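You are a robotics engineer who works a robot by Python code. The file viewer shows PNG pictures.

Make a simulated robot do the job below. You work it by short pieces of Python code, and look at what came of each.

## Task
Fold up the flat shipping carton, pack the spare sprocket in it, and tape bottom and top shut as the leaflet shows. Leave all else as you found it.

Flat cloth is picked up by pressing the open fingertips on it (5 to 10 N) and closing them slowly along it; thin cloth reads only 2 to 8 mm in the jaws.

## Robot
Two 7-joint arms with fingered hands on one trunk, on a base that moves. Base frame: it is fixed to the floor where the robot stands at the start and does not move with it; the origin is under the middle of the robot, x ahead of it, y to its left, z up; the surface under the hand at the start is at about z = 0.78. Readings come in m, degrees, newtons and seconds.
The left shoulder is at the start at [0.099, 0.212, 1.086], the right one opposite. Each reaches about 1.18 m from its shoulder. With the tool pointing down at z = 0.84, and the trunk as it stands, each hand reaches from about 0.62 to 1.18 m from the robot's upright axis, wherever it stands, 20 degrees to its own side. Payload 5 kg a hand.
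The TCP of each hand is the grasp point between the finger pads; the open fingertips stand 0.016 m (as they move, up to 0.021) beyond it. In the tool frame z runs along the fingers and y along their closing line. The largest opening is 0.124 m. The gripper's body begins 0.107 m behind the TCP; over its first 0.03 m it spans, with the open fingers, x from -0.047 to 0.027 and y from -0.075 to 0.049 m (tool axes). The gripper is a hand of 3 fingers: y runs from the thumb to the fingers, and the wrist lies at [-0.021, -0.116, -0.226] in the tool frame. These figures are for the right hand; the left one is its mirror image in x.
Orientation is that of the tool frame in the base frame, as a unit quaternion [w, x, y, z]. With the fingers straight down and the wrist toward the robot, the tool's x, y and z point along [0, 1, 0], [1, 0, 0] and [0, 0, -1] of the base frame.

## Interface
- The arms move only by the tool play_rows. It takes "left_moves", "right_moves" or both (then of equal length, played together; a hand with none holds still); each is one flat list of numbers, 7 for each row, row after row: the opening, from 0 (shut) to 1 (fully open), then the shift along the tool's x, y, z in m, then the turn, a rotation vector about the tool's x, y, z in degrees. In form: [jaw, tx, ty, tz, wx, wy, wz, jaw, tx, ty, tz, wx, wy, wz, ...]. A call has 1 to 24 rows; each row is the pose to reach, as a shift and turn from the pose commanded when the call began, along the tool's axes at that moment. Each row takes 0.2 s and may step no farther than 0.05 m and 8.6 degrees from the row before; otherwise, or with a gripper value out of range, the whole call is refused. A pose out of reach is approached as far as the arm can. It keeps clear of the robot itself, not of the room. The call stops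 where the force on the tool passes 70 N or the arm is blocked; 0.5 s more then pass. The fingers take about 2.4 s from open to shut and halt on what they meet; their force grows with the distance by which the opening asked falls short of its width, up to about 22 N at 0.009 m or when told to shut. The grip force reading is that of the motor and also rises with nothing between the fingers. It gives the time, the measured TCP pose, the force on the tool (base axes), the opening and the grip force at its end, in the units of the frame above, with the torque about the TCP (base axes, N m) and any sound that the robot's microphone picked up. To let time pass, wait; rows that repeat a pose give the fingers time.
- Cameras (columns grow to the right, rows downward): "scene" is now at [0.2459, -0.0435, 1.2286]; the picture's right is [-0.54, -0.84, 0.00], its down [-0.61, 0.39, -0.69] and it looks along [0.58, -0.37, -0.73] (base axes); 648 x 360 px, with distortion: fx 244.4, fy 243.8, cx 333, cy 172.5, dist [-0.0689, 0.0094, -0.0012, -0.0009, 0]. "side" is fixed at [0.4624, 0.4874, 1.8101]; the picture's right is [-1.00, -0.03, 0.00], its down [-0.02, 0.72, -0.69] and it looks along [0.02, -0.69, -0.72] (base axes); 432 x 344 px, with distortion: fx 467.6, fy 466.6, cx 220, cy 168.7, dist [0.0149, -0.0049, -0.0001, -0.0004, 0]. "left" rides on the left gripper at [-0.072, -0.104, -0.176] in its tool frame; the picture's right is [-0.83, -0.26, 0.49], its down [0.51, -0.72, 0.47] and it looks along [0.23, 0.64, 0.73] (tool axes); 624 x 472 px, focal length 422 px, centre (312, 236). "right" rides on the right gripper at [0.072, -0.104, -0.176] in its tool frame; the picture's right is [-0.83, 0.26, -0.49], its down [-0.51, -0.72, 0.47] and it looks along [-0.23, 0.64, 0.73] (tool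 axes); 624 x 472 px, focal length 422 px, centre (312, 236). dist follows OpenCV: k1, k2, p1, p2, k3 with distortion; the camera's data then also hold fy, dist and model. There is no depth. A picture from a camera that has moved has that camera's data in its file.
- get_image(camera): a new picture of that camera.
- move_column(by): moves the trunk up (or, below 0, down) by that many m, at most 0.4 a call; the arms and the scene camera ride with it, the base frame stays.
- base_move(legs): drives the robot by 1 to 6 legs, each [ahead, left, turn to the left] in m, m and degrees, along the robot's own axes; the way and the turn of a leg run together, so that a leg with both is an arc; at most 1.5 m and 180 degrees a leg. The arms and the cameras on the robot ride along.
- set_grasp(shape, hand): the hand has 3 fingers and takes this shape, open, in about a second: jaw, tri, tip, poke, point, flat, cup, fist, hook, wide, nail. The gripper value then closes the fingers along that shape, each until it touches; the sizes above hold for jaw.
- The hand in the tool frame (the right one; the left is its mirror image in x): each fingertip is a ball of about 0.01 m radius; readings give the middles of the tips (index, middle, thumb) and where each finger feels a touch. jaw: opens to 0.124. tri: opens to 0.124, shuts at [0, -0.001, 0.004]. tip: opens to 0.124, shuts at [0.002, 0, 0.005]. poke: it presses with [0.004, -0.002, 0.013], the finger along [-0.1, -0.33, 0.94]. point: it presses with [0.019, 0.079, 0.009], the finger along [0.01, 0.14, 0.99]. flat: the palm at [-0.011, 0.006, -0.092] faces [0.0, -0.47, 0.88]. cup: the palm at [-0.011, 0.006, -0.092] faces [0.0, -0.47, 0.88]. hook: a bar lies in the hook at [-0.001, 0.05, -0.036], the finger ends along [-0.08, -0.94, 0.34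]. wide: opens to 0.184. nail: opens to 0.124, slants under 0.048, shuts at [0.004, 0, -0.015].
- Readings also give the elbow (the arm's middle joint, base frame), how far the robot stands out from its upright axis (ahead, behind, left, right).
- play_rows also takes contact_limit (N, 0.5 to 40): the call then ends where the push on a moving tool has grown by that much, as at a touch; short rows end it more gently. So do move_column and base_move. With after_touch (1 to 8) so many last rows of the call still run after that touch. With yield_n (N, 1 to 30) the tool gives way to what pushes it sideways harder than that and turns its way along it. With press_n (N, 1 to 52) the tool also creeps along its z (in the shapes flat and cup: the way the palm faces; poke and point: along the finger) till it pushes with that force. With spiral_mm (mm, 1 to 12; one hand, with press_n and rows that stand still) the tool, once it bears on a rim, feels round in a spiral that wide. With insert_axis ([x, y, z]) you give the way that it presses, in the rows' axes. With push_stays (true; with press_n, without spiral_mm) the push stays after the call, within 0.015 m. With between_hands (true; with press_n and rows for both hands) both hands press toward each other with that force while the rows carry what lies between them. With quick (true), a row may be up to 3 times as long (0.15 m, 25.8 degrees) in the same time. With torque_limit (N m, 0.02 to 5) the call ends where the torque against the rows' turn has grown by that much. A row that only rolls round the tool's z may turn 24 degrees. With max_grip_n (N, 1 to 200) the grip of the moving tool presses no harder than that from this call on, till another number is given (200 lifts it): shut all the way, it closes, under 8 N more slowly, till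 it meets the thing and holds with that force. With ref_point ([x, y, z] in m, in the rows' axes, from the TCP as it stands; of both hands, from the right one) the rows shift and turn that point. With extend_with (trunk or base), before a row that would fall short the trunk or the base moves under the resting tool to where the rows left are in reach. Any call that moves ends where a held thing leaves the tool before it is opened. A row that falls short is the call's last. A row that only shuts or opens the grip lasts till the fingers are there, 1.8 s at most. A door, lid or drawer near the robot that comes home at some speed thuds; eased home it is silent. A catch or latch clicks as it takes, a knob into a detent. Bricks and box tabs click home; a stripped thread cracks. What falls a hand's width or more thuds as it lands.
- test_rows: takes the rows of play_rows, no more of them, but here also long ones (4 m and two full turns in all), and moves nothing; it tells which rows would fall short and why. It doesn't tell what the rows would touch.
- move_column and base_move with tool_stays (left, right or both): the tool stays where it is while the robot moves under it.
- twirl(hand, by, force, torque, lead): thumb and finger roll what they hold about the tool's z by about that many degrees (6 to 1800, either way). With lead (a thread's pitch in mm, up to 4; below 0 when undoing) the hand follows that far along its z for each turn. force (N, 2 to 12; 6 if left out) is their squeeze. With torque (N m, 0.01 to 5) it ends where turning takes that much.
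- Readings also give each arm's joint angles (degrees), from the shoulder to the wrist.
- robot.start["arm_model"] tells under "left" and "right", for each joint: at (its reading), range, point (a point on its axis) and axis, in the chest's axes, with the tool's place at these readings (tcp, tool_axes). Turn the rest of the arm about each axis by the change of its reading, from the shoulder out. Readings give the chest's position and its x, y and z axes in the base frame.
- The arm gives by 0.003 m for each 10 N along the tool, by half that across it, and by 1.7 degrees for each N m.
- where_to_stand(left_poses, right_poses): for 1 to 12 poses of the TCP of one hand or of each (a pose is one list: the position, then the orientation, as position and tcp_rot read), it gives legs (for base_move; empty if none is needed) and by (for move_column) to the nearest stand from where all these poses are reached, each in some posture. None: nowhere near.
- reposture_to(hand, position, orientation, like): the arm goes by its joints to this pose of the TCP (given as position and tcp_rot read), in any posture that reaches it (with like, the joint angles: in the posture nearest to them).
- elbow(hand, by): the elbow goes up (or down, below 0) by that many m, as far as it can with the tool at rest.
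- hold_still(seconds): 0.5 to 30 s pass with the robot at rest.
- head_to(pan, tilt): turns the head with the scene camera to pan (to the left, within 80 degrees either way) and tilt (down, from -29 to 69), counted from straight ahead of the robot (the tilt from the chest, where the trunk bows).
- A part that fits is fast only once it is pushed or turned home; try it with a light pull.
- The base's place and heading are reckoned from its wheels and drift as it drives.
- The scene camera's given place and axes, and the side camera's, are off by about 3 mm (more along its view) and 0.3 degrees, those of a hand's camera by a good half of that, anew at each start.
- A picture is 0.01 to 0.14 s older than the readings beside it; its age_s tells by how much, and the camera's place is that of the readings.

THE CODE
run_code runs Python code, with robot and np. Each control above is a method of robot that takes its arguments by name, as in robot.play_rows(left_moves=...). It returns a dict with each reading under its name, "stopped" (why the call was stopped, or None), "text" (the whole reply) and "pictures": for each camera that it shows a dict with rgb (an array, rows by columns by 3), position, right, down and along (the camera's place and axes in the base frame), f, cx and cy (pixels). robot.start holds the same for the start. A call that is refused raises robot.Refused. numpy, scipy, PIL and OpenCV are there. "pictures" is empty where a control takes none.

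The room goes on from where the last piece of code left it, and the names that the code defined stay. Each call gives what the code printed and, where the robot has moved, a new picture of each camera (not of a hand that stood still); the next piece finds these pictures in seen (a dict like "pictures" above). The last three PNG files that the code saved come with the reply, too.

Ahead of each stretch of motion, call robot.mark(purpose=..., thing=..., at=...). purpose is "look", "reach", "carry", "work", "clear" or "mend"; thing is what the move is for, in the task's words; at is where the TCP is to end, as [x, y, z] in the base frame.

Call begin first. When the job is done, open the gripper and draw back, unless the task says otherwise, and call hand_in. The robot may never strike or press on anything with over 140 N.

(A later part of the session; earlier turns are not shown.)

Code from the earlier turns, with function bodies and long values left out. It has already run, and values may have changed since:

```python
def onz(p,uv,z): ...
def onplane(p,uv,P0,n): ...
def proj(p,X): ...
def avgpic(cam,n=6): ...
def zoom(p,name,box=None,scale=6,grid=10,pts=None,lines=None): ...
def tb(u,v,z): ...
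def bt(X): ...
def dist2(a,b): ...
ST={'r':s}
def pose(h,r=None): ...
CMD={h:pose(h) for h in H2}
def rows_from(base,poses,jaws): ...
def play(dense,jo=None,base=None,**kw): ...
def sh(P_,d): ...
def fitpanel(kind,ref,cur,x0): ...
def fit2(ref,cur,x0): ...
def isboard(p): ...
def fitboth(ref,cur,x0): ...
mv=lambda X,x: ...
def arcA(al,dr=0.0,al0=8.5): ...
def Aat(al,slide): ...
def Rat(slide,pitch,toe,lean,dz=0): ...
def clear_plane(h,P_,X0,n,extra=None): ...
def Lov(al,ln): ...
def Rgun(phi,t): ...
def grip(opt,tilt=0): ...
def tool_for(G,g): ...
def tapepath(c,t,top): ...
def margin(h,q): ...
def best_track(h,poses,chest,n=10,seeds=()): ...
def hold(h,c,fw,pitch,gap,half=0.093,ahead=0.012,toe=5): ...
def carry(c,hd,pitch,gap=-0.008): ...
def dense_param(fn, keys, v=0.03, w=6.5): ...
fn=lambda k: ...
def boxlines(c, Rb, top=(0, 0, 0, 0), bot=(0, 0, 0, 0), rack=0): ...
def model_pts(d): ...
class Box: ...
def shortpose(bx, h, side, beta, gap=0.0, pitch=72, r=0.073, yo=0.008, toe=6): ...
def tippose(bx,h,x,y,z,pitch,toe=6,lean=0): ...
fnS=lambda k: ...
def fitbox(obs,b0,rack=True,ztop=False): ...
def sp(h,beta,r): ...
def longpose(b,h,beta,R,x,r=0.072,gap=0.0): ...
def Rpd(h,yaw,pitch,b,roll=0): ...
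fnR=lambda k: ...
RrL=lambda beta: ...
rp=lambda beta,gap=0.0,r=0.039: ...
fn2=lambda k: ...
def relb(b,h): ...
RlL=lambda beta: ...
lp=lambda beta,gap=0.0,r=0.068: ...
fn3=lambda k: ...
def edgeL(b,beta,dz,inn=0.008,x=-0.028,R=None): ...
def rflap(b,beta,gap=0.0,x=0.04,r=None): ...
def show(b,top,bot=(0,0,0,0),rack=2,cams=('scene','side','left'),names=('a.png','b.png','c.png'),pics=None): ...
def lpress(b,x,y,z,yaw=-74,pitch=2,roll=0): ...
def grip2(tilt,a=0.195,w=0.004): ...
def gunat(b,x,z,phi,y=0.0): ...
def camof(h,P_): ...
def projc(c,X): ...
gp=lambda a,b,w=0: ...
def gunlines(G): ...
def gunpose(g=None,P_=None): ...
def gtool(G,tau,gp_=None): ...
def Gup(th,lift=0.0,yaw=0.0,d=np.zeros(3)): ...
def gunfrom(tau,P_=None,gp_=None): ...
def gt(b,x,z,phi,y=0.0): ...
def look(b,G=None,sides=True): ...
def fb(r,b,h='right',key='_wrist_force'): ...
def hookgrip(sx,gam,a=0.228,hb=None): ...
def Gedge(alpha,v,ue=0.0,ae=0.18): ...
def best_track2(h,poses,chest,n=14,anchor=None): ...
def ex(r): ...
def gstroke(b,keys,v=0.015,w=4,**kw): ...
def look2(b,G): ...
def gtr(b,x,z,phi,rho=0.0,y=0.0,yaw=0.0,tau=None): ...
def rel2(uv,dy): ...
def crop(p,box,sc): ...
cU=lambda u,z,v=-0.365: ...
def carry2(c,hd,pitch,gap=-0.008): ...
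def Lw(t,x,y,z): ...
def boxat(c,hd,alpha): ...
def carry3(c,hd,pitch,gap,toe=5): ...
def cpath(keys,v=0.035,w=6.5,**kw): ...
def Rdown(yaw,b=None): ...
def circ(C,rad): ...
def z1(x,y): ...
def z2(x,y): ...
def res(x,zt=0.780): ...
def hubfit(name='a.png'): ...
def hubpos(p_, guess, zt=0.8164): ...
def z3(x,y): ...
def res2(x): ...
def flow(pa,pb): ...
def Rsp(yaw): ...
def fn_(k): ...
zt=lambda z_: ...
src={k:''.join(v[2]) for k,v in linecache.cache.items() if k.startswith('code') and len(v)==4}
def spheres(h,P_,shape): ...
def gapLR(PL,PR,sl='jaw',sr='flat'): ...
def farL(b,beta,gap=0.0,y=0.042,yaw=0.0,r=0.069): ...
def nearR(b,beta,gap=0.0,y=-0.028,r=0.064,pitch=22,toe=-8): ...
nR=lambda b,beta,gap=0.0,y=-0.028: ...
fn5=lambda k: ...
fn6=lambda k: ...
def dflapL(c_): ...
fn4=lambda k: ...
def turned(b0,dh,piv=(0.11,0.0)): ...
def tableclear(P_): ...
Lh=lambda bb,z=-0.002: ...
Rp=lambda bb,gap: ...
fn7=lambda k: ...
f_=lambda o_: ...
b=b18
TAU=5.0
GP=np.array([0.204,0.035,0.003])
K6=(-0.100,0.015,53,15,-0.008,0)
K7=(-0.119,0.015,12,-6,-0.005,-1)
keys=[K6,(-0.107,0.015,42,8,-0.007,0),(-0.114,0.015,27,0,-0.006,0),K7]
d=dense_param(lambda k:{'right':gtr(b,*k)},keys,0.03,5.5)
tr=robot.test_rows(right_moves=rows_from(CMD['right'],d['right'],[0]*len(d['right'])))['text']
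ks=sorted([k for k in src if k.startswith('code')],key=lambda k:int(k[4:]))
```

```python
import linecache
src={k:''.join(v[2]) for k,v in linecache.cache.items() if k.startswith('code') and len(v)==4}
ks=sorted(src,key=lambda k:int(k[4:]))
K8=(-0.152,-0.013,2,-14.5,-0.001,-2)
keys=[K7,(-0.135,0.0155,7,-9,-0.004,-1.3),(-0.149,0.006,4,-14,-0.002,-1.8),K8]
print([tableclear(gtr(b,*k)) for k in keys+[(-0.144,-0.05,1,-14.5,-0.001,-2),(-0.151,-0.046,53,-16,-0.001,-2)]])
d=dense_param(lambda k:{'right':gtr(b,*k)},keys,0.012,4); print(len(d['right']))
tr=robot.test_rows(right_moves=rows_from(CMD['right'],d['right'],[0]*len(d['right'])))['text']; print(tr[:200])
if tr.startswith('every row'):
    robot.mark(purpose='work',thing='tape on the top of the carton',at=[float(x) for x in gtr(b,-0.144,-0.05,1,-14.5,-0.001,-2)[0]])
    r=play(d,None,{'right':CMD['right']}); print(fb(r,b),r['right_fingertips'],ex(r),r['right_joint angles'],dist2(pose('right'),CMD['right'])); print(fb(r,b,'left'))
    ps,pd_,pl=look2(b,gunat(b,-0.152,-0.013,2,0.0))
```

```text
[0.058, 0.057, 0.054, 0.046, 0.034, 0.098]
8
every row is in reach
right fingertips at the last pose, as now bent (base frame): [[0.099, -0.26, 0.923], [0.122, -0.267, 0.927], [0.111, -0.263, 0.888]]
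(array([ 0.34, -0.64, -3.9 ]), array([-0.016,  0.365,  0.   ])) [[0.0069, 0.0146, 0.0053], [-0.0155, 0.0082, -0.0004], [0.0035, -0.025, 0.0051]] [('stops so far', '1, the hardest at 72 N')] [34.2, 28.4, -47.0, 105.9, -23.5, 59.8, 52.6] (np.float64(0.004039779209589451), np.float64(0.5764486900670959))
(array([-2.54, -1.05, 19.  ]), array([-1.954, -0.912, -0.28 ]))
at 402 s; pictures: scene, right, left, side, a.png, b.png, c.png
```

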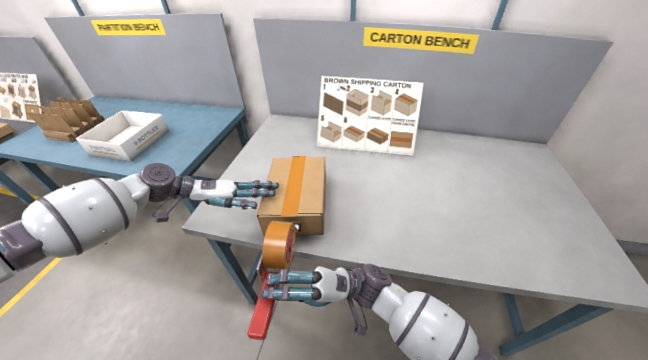

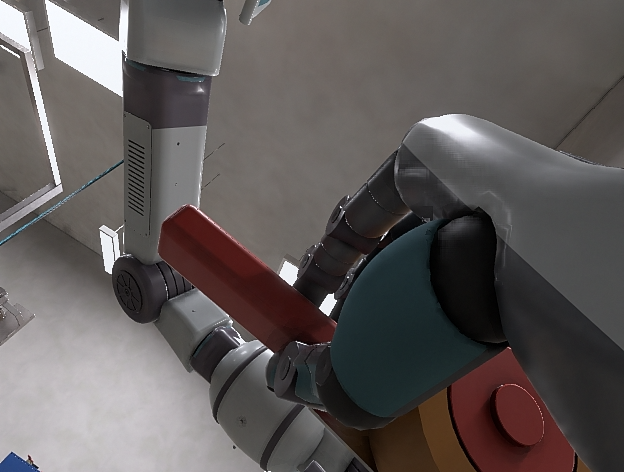

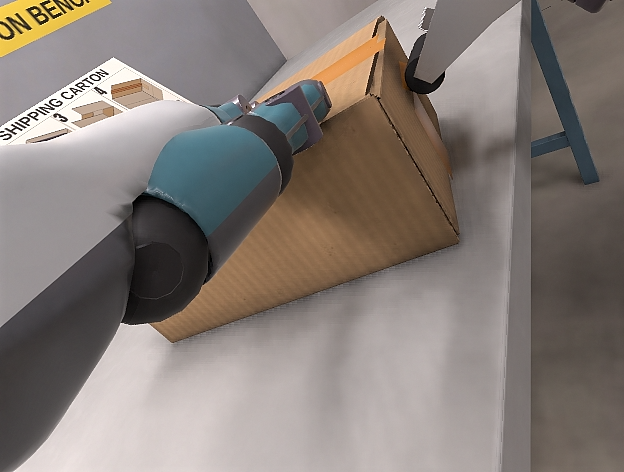

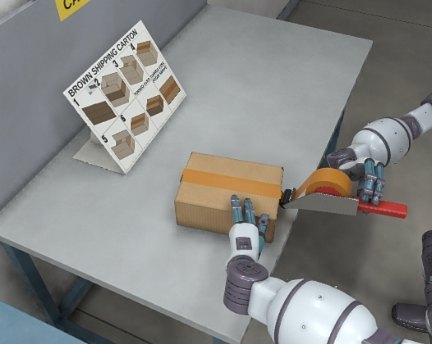

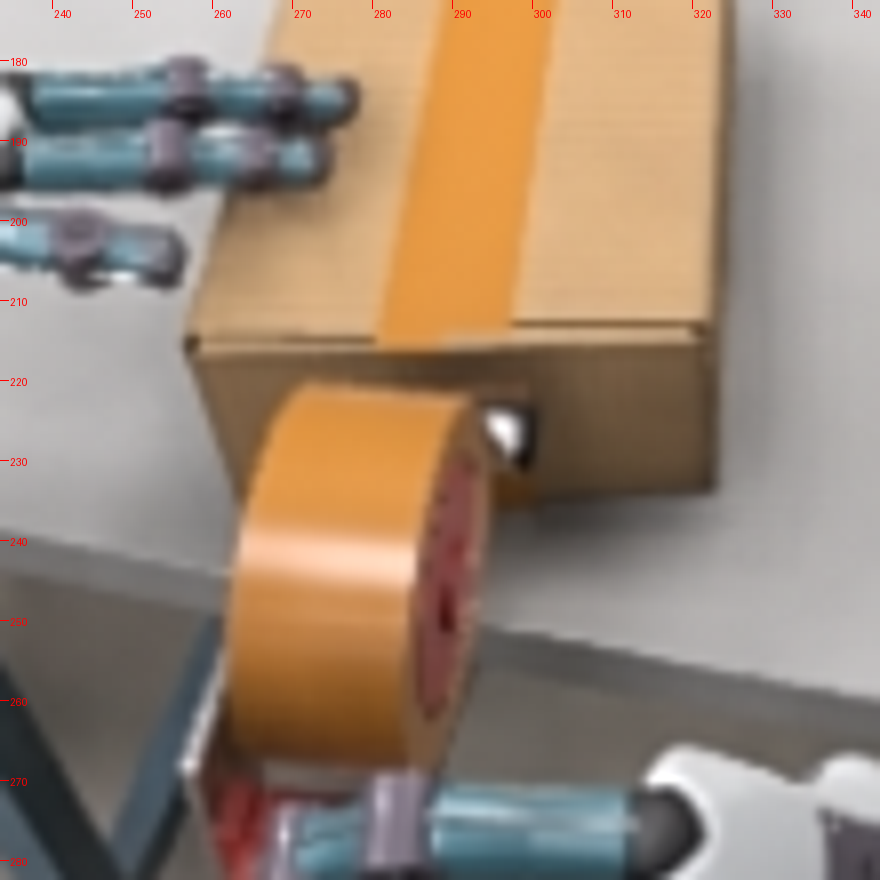

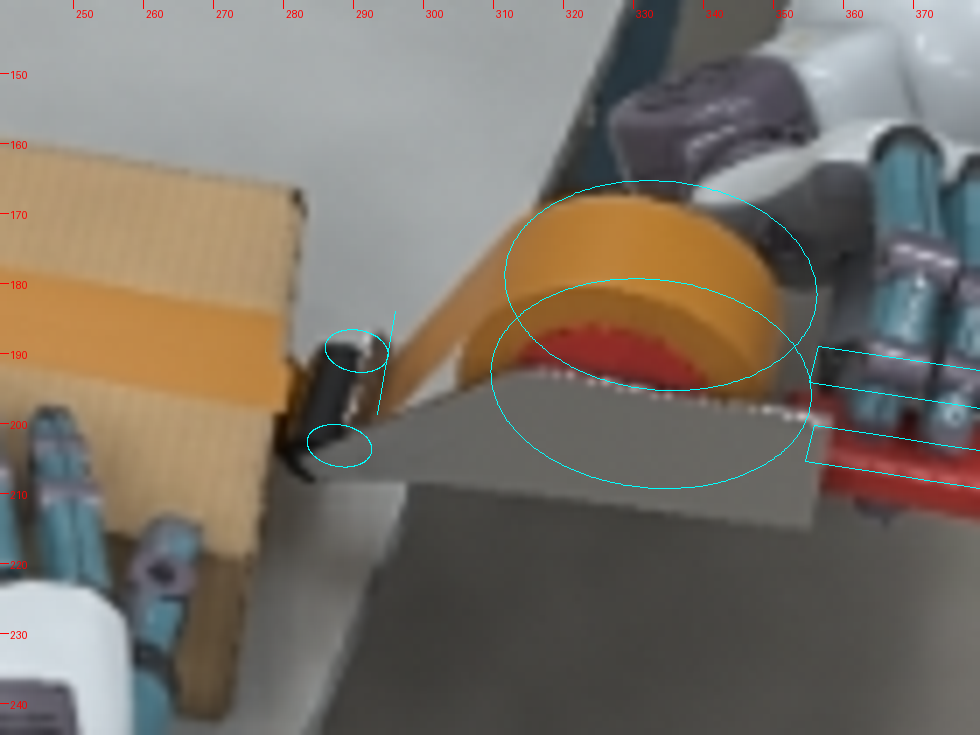

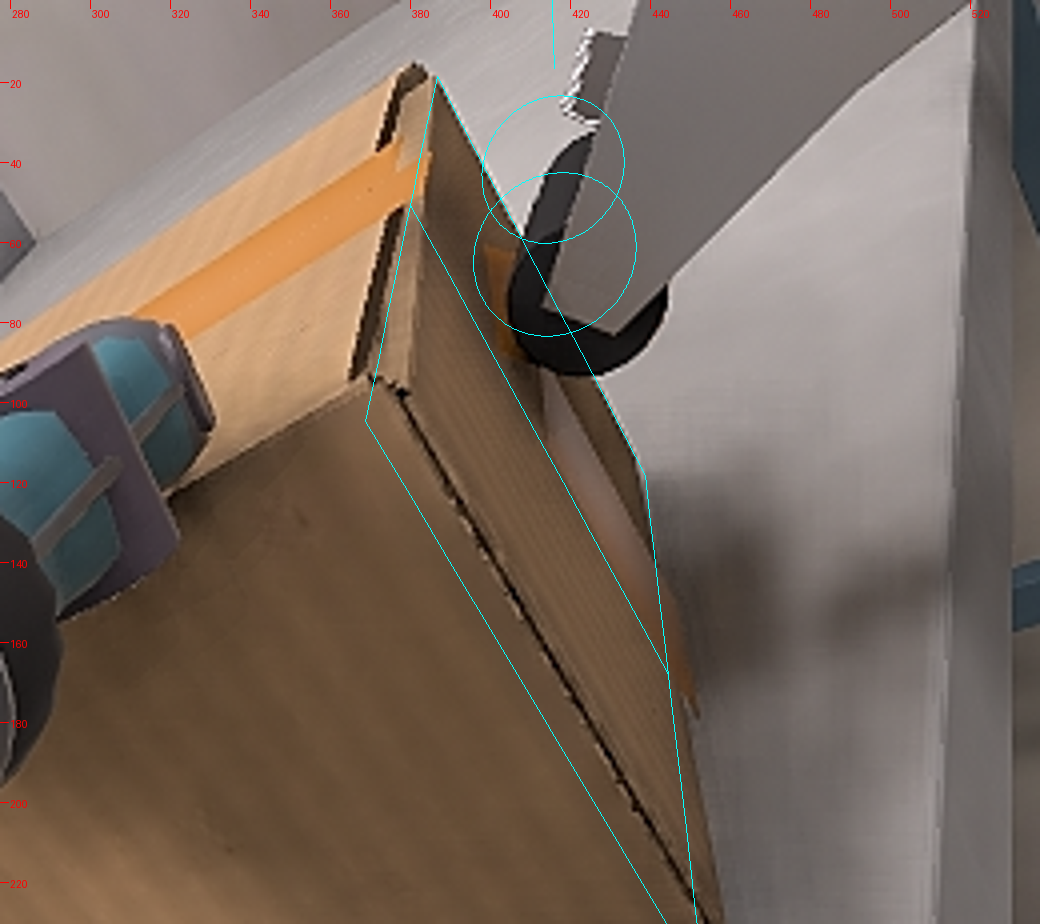

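```python
pl=avgpic('left',8); ps=avgpic('scene',12); pd_=avgpic('side',12)
def gam(p,g): 
    q=dict(p); q['rgb']=(255*(np.clip(p['rgb'],0,255).astype(float)/255)**g).astype(np.uint8); return q
zoom(gam(pl,0.6),'c.png',(360,10,470,130),9,10)
zoom(gam(ps,0.7),'a.png',(265,205,315,245),20,5)
zoom(gam(pd_,0.7),'b.png',(268,175,305,215),24,5)
X=onplane(pl,np.array([424.5,73.5]),b.P(0,0.025,0),b.y); print('roller',np.round(b.inv(X),4))
for uv in ((399,60.5),(403,89),(413,92),(414,110),(446,150)):
    print(uv,np.round(b.inv(onplane(pl,np.array(uv,float),b.P(-0.136,0,0),b.x)),4),np.round(b.inv(onplane(pl,np.array(uv,float),b.P(0,0.024,0),b.y)),4),np.round(b.inv(onplane(pl,np.array(uv,float),b.P(0,-0.024,0),b.y)),4))
```

```text
roller [-0.1539  0.025  -0.0206]
(399, 60.5) [-0.136  -0.0289 -0.019 ] [-0.1442  0.024  -0.006 ] [-0.1368 -0.024  -0.0178]
(403, 89) [-0.136   0.0109 -0.0267] [-0.1383  0.024  -0.0227] [-0.1298 -0.024  -0.0375]
(413, 92) [-0.136  -0.0179 -0.0413] [-0.1428  0.024  -0.0276] [-0.135  -0.024  -0.0432]
(414, 110) [-0.136   0.0125 -0.0427] [-0.1381  0.024  -0.0385] [-0.1295 -0.024  -0.0561]
(446, 150) [-0.136  -0.0257 -0.0993] [-0.1438  0.024  -0.0746] [-0.1363 -0.024  -0.0985]
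at 402 s; pictures: c.png, a.png, b.png
```

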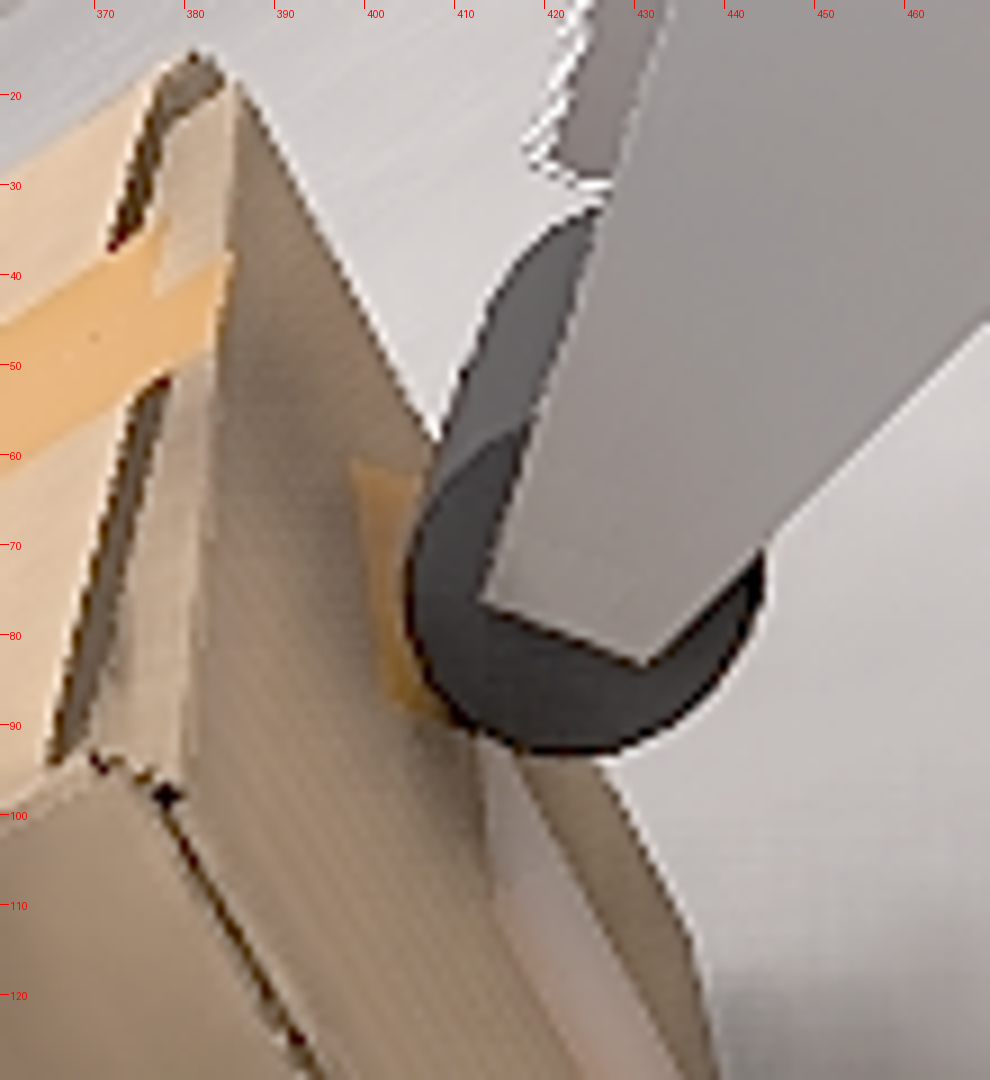

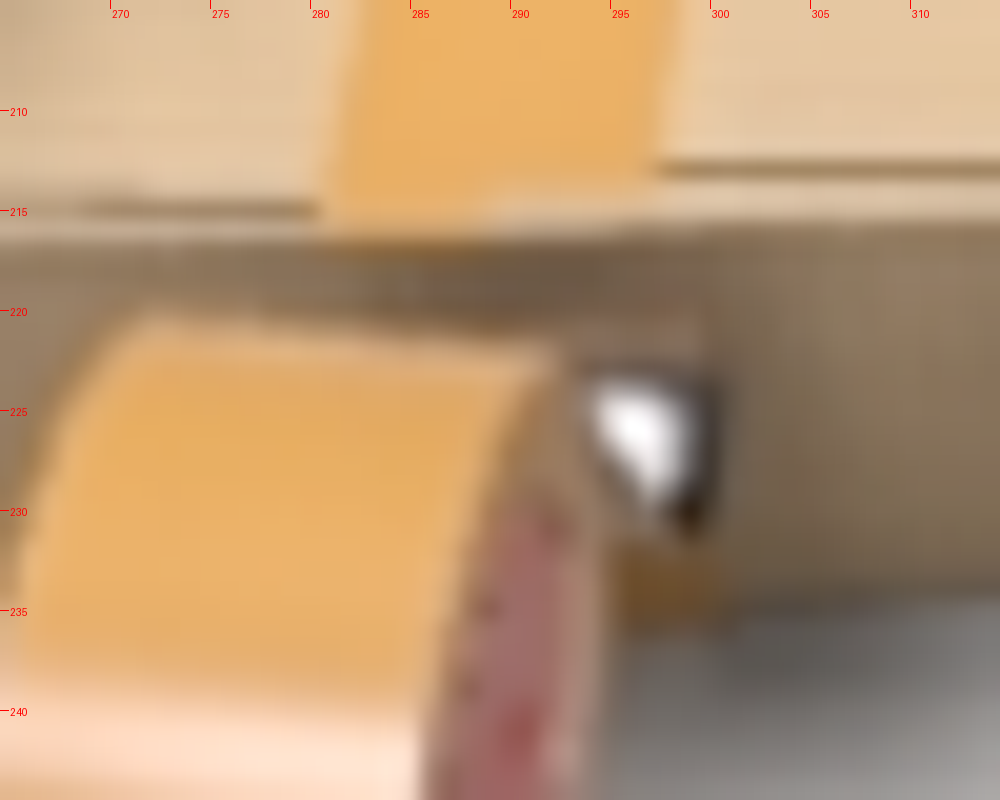

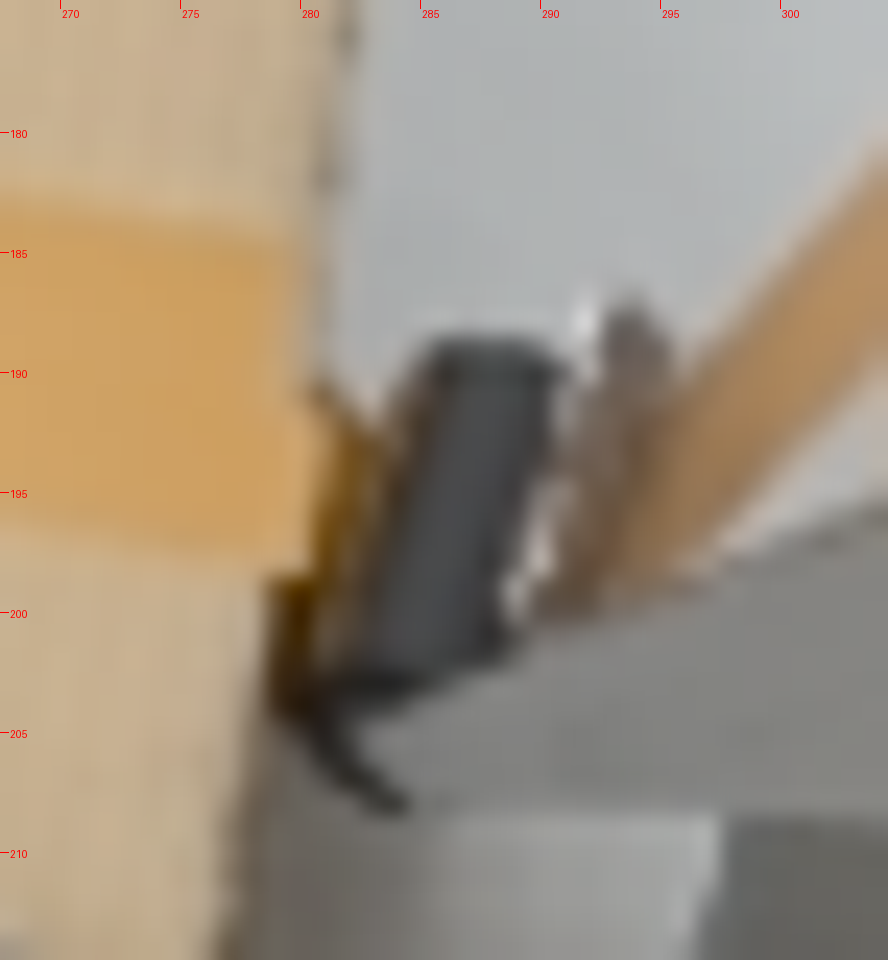

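```python
K9=(-0.1435,-0.009,2,-14.5,-0.001,-2)
r=gstroke(b,[K8,K9],v=0.005,w=3); print(fb(r,b),r['right_fingertips'],ex(r))
for x in (-0.141,-0.139):
    if fb(r,b)[0][0]<-3.8: break
    K9=(x,)+K9[1:]; P0=gtr(b,*K9)
    r=play({'right':[P0]},base={'right':CMD['right']}); print(x,fb(r,b),r['right_fingertips'],ex(r))
print(fb(r,b,'left'))
pl=avgpic('left',6); ps=avgpic('scene',10); pd_=avgpic('side',10)
zoom(gam(pl,0.6),'c.png',(360,10,470,130),9,10)
zoom(gam(ps,0.7),'a.png',(265,205,315,245),20,5)
zoom(gam(pd_,0.7),'b.png',(268,175,305,215),24,5)
```

```text
(array([-2.66, -0.46, -5.  ]), array([0.016, 0.504, 0.05 ])) [[0.008, 0.0154, 0.0052], [-0.0155, 0.0082, -0.0004], [0.004, -0.0235, 0.0038]] [('stops so far', '1, the hardest at 72 N')]
-0.141 (array([-3.82, -0.8 , -5.5 ]), array([0.005, 0.512, 0.01 ])) [[0.008, 0.0154, 0.0052], [-0.0155, 0.0082, -0.0004], [0.0055, -0.0235, 0.0037]] [('stops so far', '1, the hardest at 72 N')]
(array([-2.38, -3.26, 20.5 ]), array([-1.911, -0.924, -0.22 ]))
at 404 s; pictures: scene, right, left, side, c.png, a.png, b.png
```

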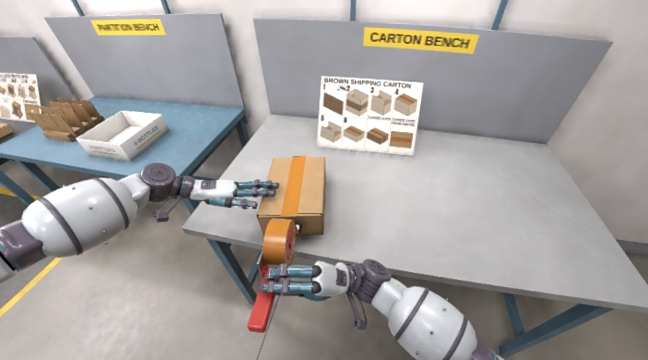

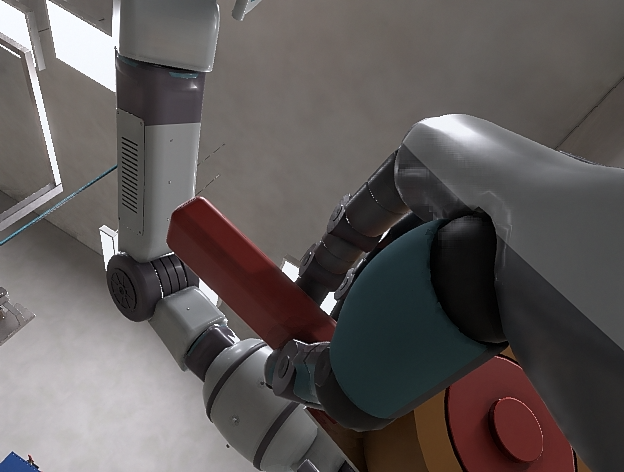

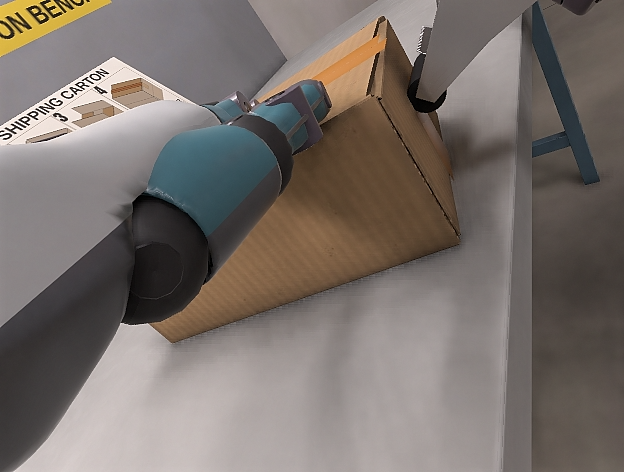

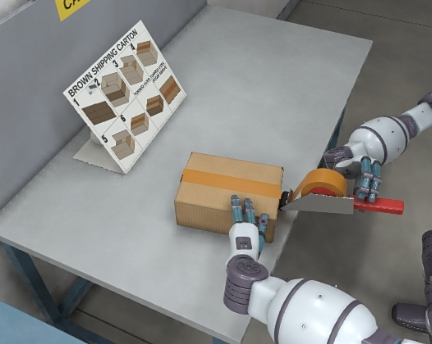

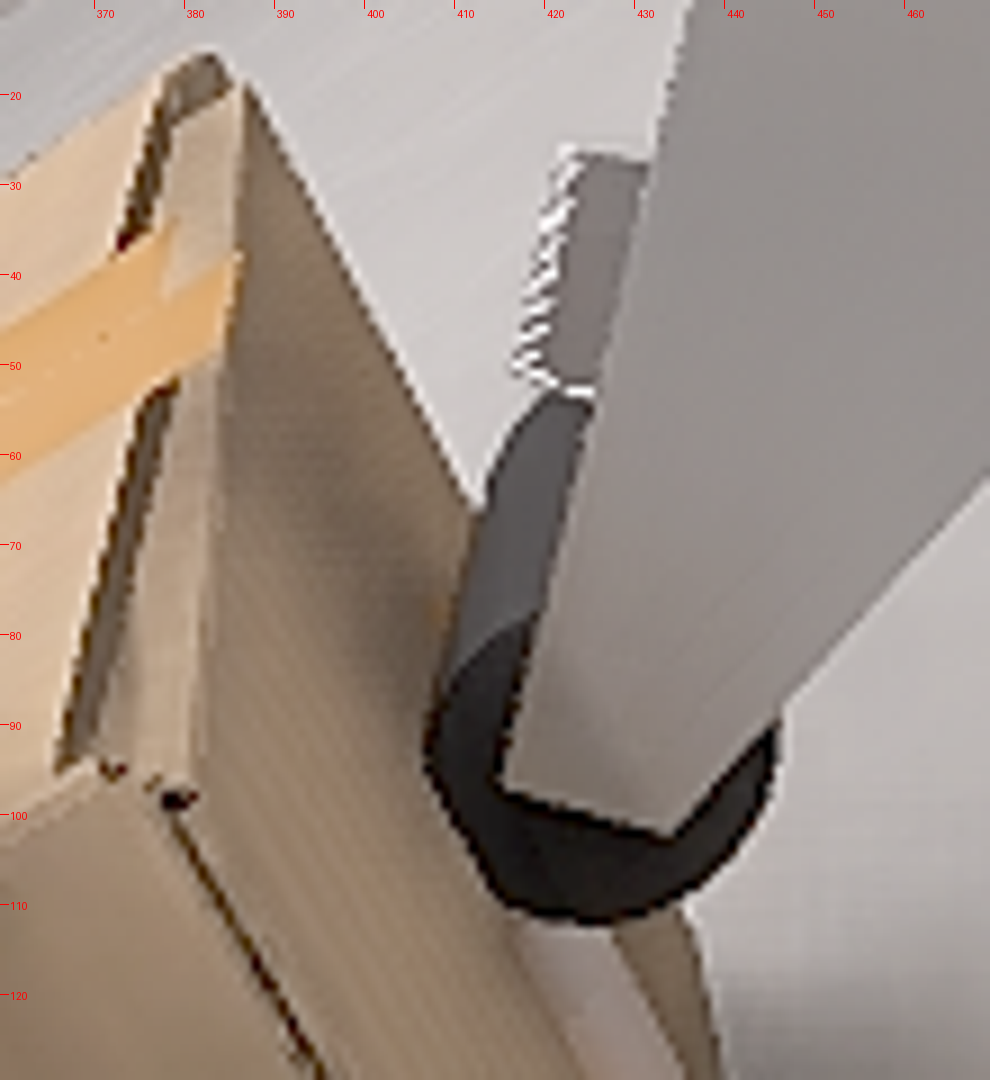

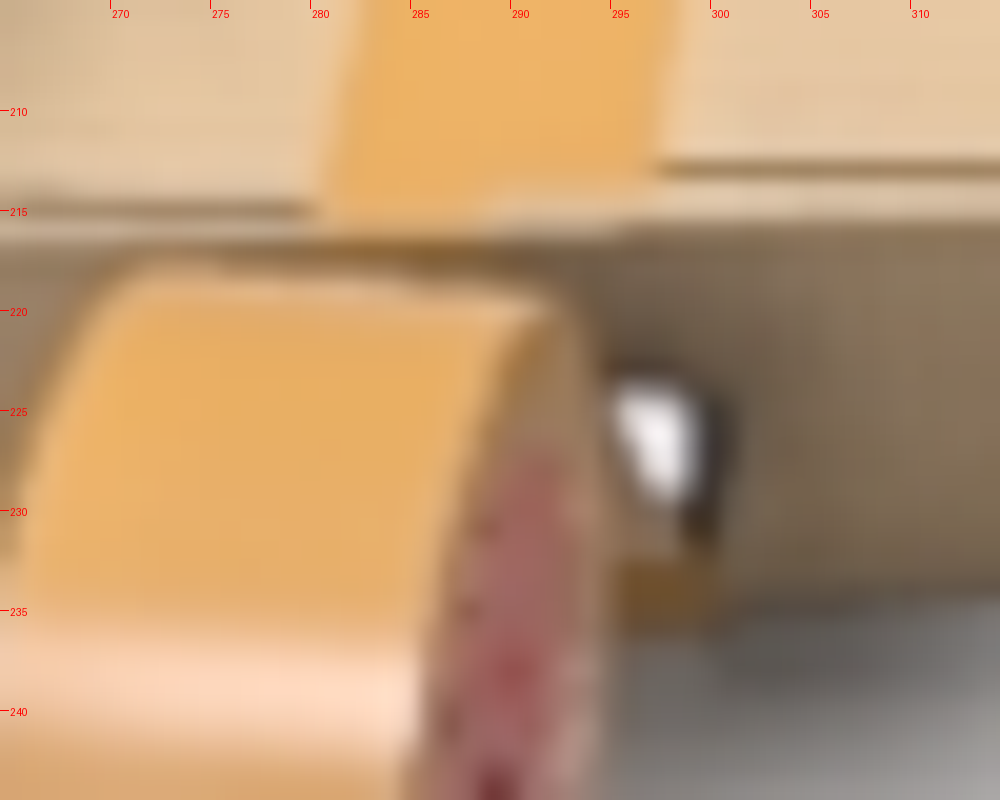

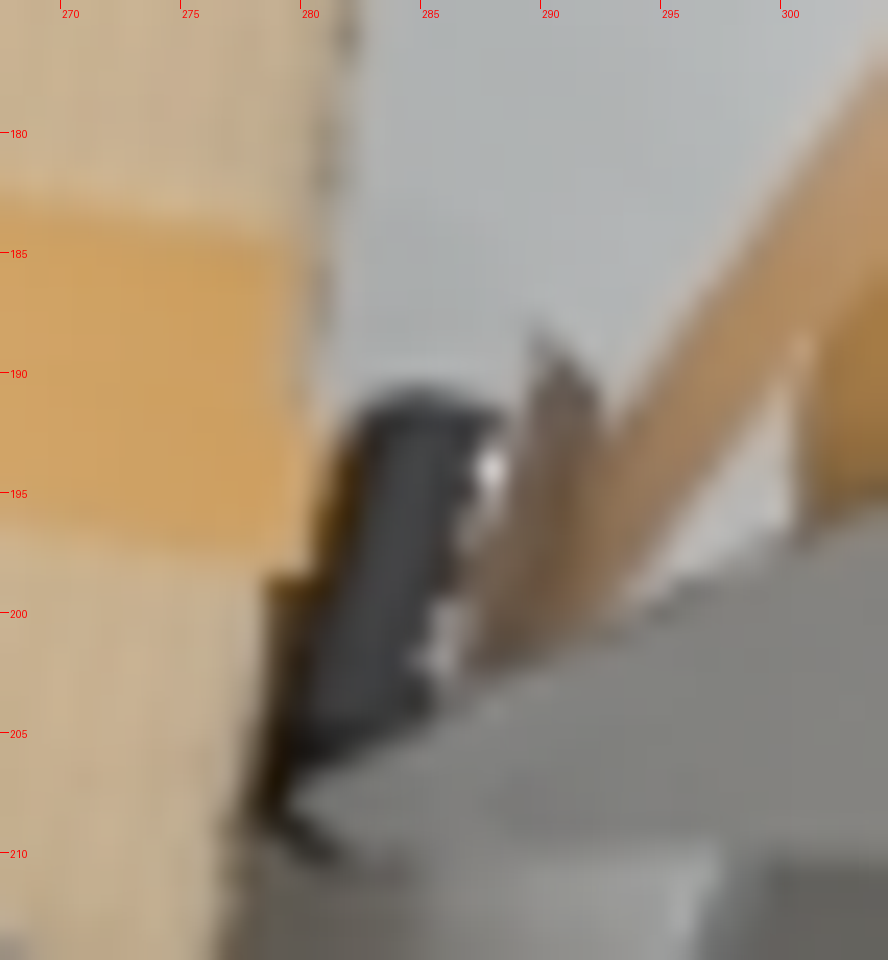

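```python
X=onplane(pl,np.array([426.3,92.5]),b.P(0,0.020,0),b.y); print('roller',np.round(b.inv(X),4))
K10=(-0.1395,-0.030,1,-14.5,-0.001,-2); print(tableclear(gtr(b,*K10)))
r=gstroke(b,[K9,K10],v=0.006,w=3); print(fb(r,b),r['right_fingertips'],ex(r))
print(fb(r,b,'left'))
pl=avgpic('left',6); ps=avgpic('scene',10); pd_=avgpic('side',10)
zoom(gam(pl,0.6),'c.png',(360,10,480,150),8,10)
zoom(gam(ps,0.7),'a.png',(265,205,315,245),20,5)
zoom(gam(pd_,0.7),'b.png',(268,175,305,225),20,5)
```

```text
roller [-0.1477  0.02   -0.0338]
0.03
(array([-4.22,  0.64, -4.4 ]), array([ 0.027,  0.598, -0.04 ])) [[0.0092, 0.0167, 0.006], [-0.0135, 0.0079, -0.0011], [0.0054, -0.0236, 0.0043]] [('heard', 'snap, rip'), ('stops so far', '1, the hardest at 72 N')]
(array([-1.45, -2.35, 20.8 ]), array([-1.982, -0.877, -0.2  ]))
at 405 s; pictures: scene, right, side, c.png, a.png, b.png
```

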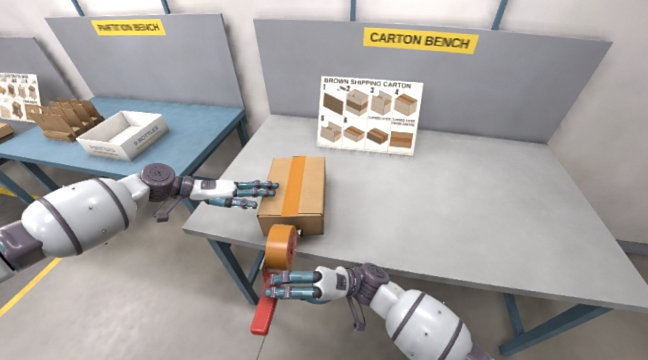

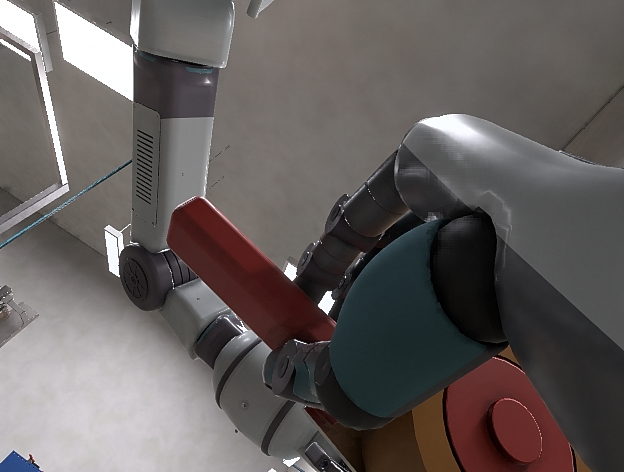

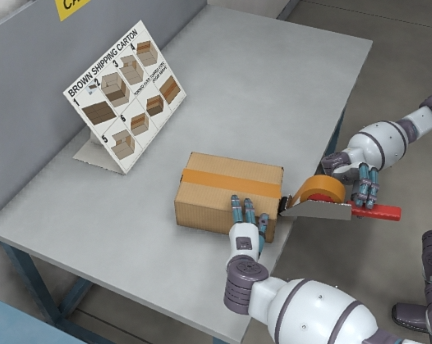

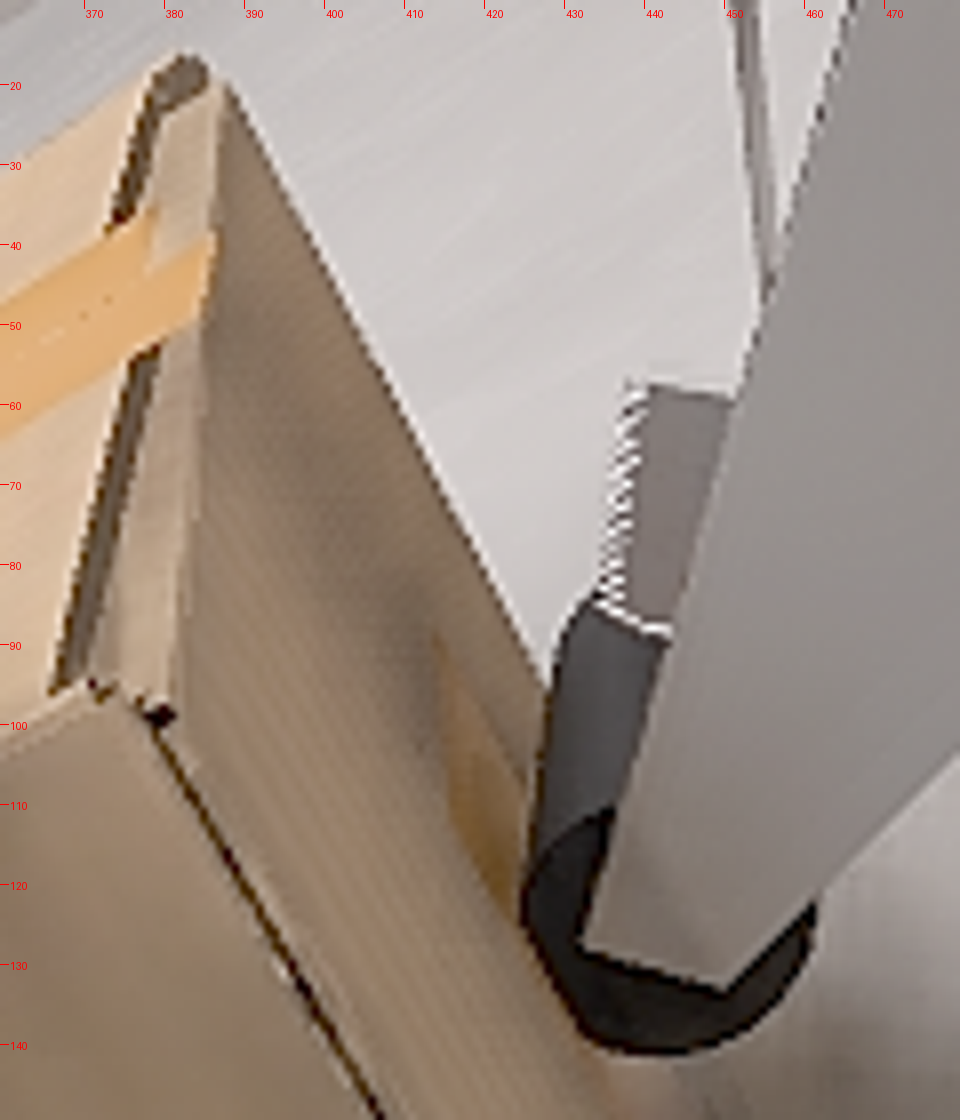

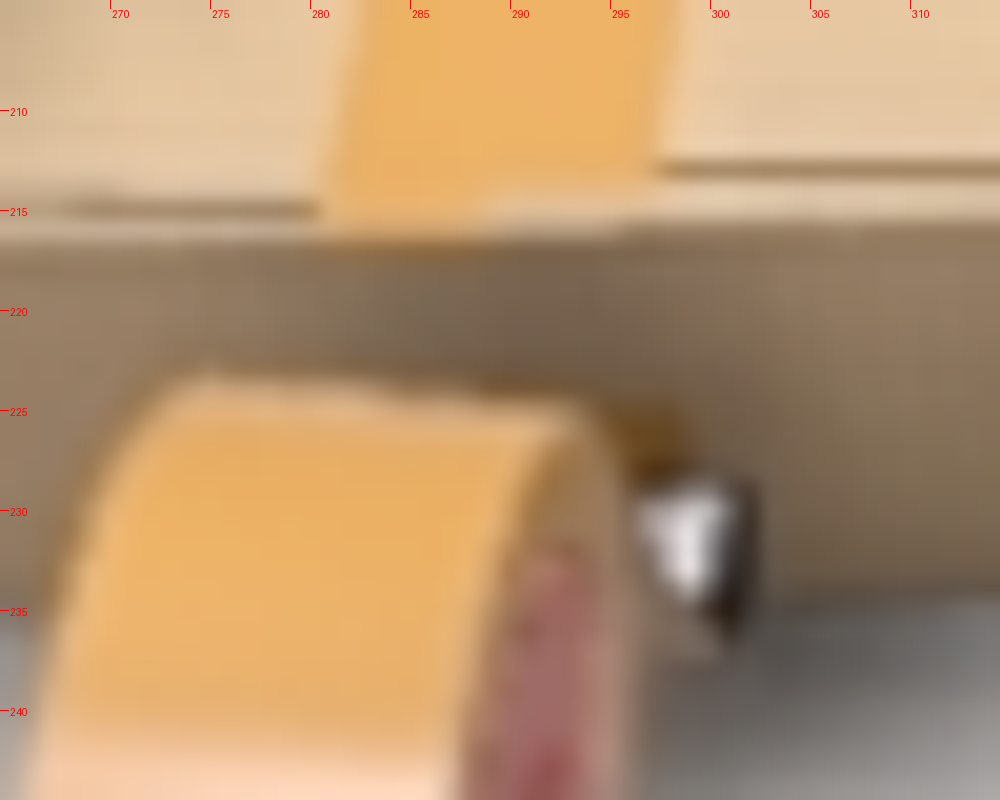

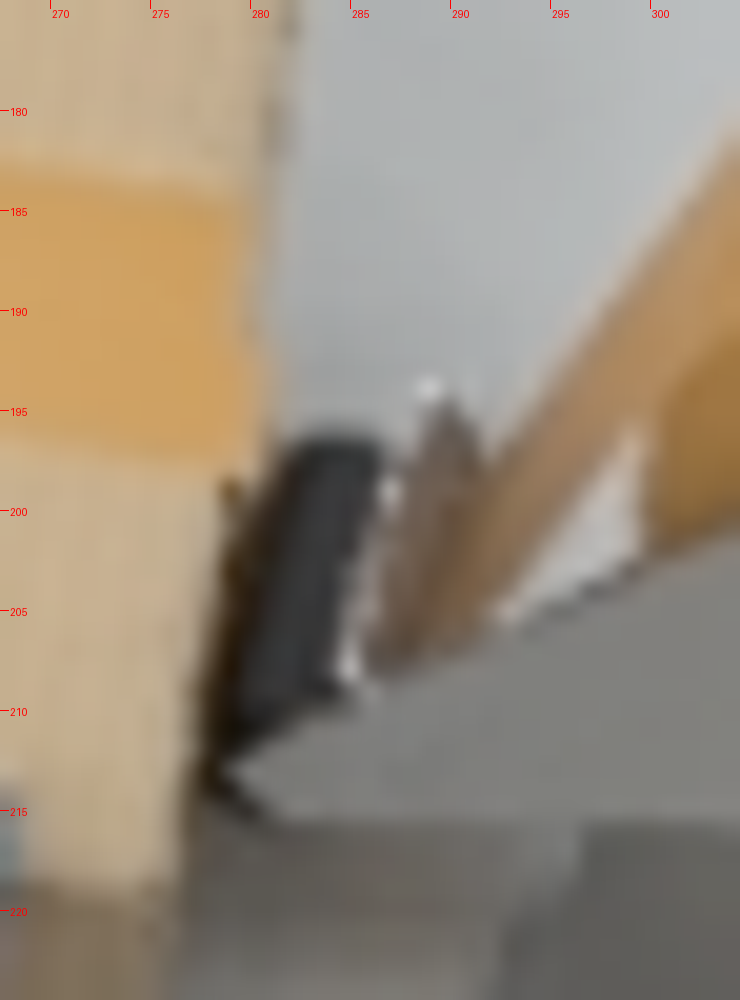

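```python
X=onplane(pl,np.array([443.0,122.5]),b.P(0,0.018,0),b.y); print('roller',np.round(b.inv(X),4))
print('side proj of b edge',np.round([proj(pd_,b.P(-0.136,y,0)) for y in (-0.09,0.09)],1))
for uv in ((282.5,168),(276,218.5)): print('side corner',np.round(b.inv(onz(pd_,np.array(uv,float),b.top)),4))
for uv in ((257,216.5),(322,215)): print('scene corner',np.round(b.inv(onz(ps,np.array(uv,float),b.top)),4))
pT,RT=pose('right'); pin=pT+RT@np.array([0,0,0.004]); print('pinch',np.round(b.inv(pin),4))
dd_=b.inv(pin)-b.inv(X); L_=np.hypot(dd_[0],dd_[2]); print('len',L_,'angle',np.degrees(np.arctan2(dd_[2],-dd_[0]))-np.degrees(np.arctan2(GP[1],GP[0])))
Gn=gunat(b,-0.148,-0.056,8,-0.005)
zoom(pd_,'a.png',(265,160,410,235),7,10,lines=gunlines(Gn))
zoom(ps,'b.png',(235,200,325,345),7,10,lines=gunlines(Gn))
zoom(gam(pl,0.7),'c.png',(340,0,624,200),3.6,20,lines=gunlines(Gn))
```

```text
roller [-0.1479  0.018  -0.0583]
side proj of b edge [[288.4 167.9]
 [278.5 218.6]]
side corner [-0.1204 -0.086   0.    ]
side corner [-0.1299  0.091   0.    ]
scene corner [-0.1303  0.0874  0.    ]
scene corner [-0.1239 -0.0933  0.    ]
pinch [-0.3415  0.0117  0.0098]
len 0.20524187633844237 angle 9.65391734093302
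at 405 s; pictures: a.png, b.png, c.png
```

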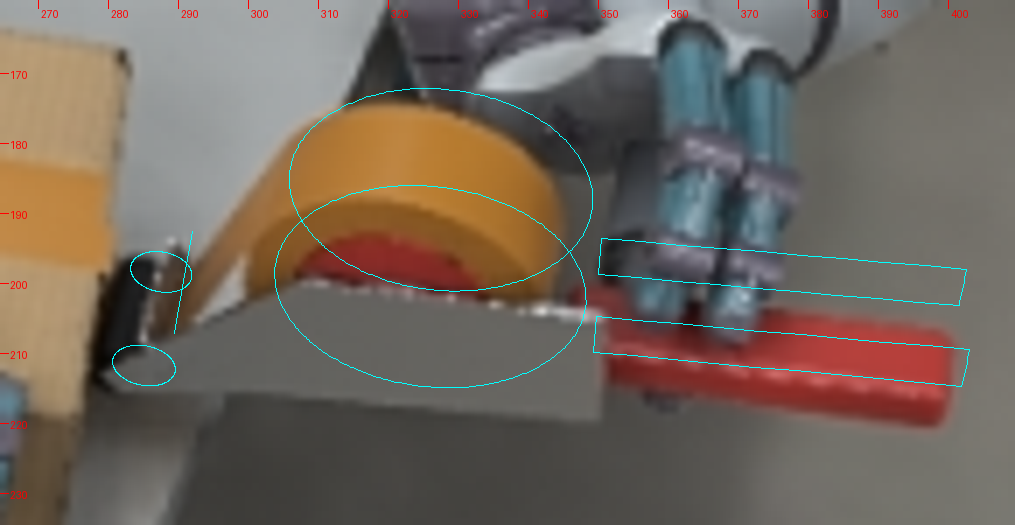

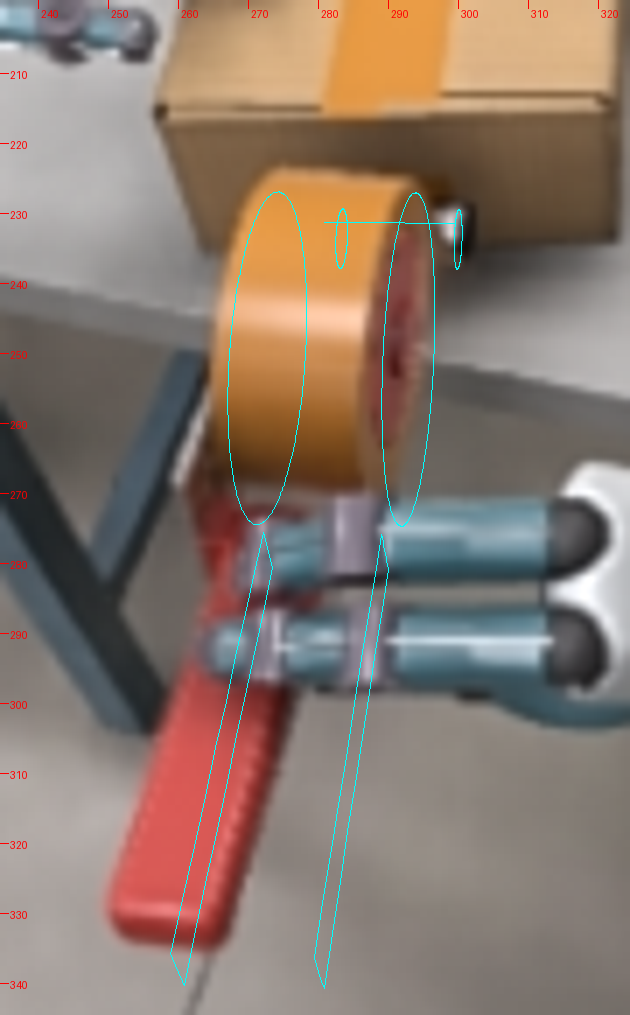

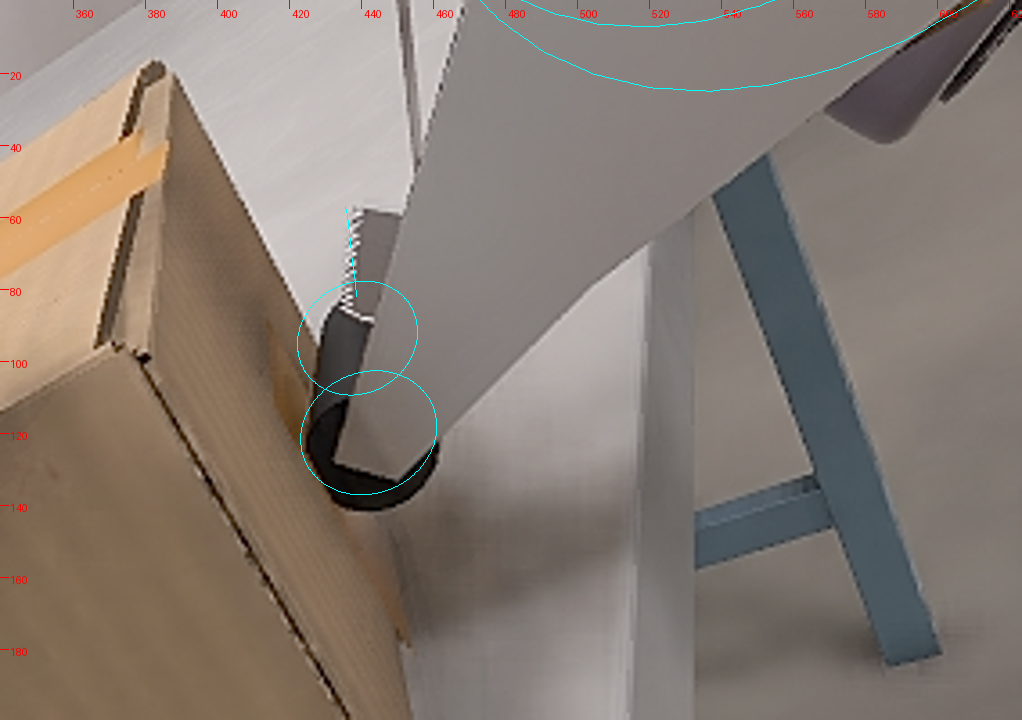

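```python
for yaw in (-2,1,3,5):
    print(yaw,[ (ph,tableclear(gtr(b,-0.139,-0.032,ph,-16,0.0,yaw))) for ph in (-6,-3,0,4,10,15)])
P_=gtr(b,-0.139,-0.032,-3,-16,0.0,3)
for c_,r_ in spheres('right',P_,'jaw'): print(np.round(bt(c_),3),r_)
print('now')
for c_,r_ in spheres('right',pose('right'),'jaw'): print(np.round(bt(c_),3),r_)
print(ST['r']['right_elbow'] if 'right_elbow' in ST['r'] else [k for k in ST['r'] if 'elbow' in k])
pd_=avgpic('side',10); ps=avgpic('scene',10)
E=[[tb(0,v,0.78) for v in np.linspace(0,-0.9,10)]]
zoom(pd_,'a.png',(270,100,432,240),6,10,lines=E)
zoom(ps,'b.png',(240,220,460,350),4.5,10,lines=E)
```

```text
-2 [(-6, 0.018), (-3, 0.022), (0, 0.025), (4, 0.031), (10, 0.039), (15, 0.046)]
1 [(-6, 0.005), (-3, 0.009), (0, 0.013), (4, 0.018), (10, 0.027), (15, 0.035)]
3 [(-6, -0.003), (-3, 0.0), (0, 0.004), (4, 0.01), (10, 0.019), (15, 0.027)]
5 [(-6, -0.012), (-3, -0.008), (0, -0.005), (4, 0.001), (10, 0.011), (15, 0.02)]
[-0.158 -0.597  0.757] 0.025
[-0.122 -0.6    0.774] 0.015
[-0.055 -0.617  0.778] 0.055
[-0.089 -0.578  0.818] 0.035
[-0.121 -0.54   0.852] 0.035
[-0.149 -0.516  0.898] 0.033
[-0.208 -0.419  0.933] 0.011
[-0.186 -0.412  0.942] 0.011
[-0.158 -0.408  0.812] 0.011
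[-0.194 -0.471  0.939] 0.013
[-0.171 -0.464  0.947] 0.013
[-0.147 -0.455  0.812] 0.016
[-0.143 -0.501  0.827] 0.02
now
[-0.187 -0.581  0.778] 0.025
[-0.15  -0.587  0.79 ] 0.015
[-0.085 -0.61   0.788] 0.055
[-0.111 -0.567  0.83 ] 0.035
[-0.136 -0.526  0.867] 0.035
[-0.156 -0.498  0.914] 0.033
[-0.203 -0.396  0.954] 0.011
[-0.179 -0.391  0.959] 0.011
[-0.165 -0.392  0.827] 0.011
[-0.192 -0.449  0.959] 0.013
[-0.169 -0.444  0.964] 0.013
[-0.158 -0.439  0.828] 0.016
[-0.156 -0.485  0.843] 0.02
[-0.2385, -0.7397, 0.8329]
at 405 s; pictures: a.png, b.png
```

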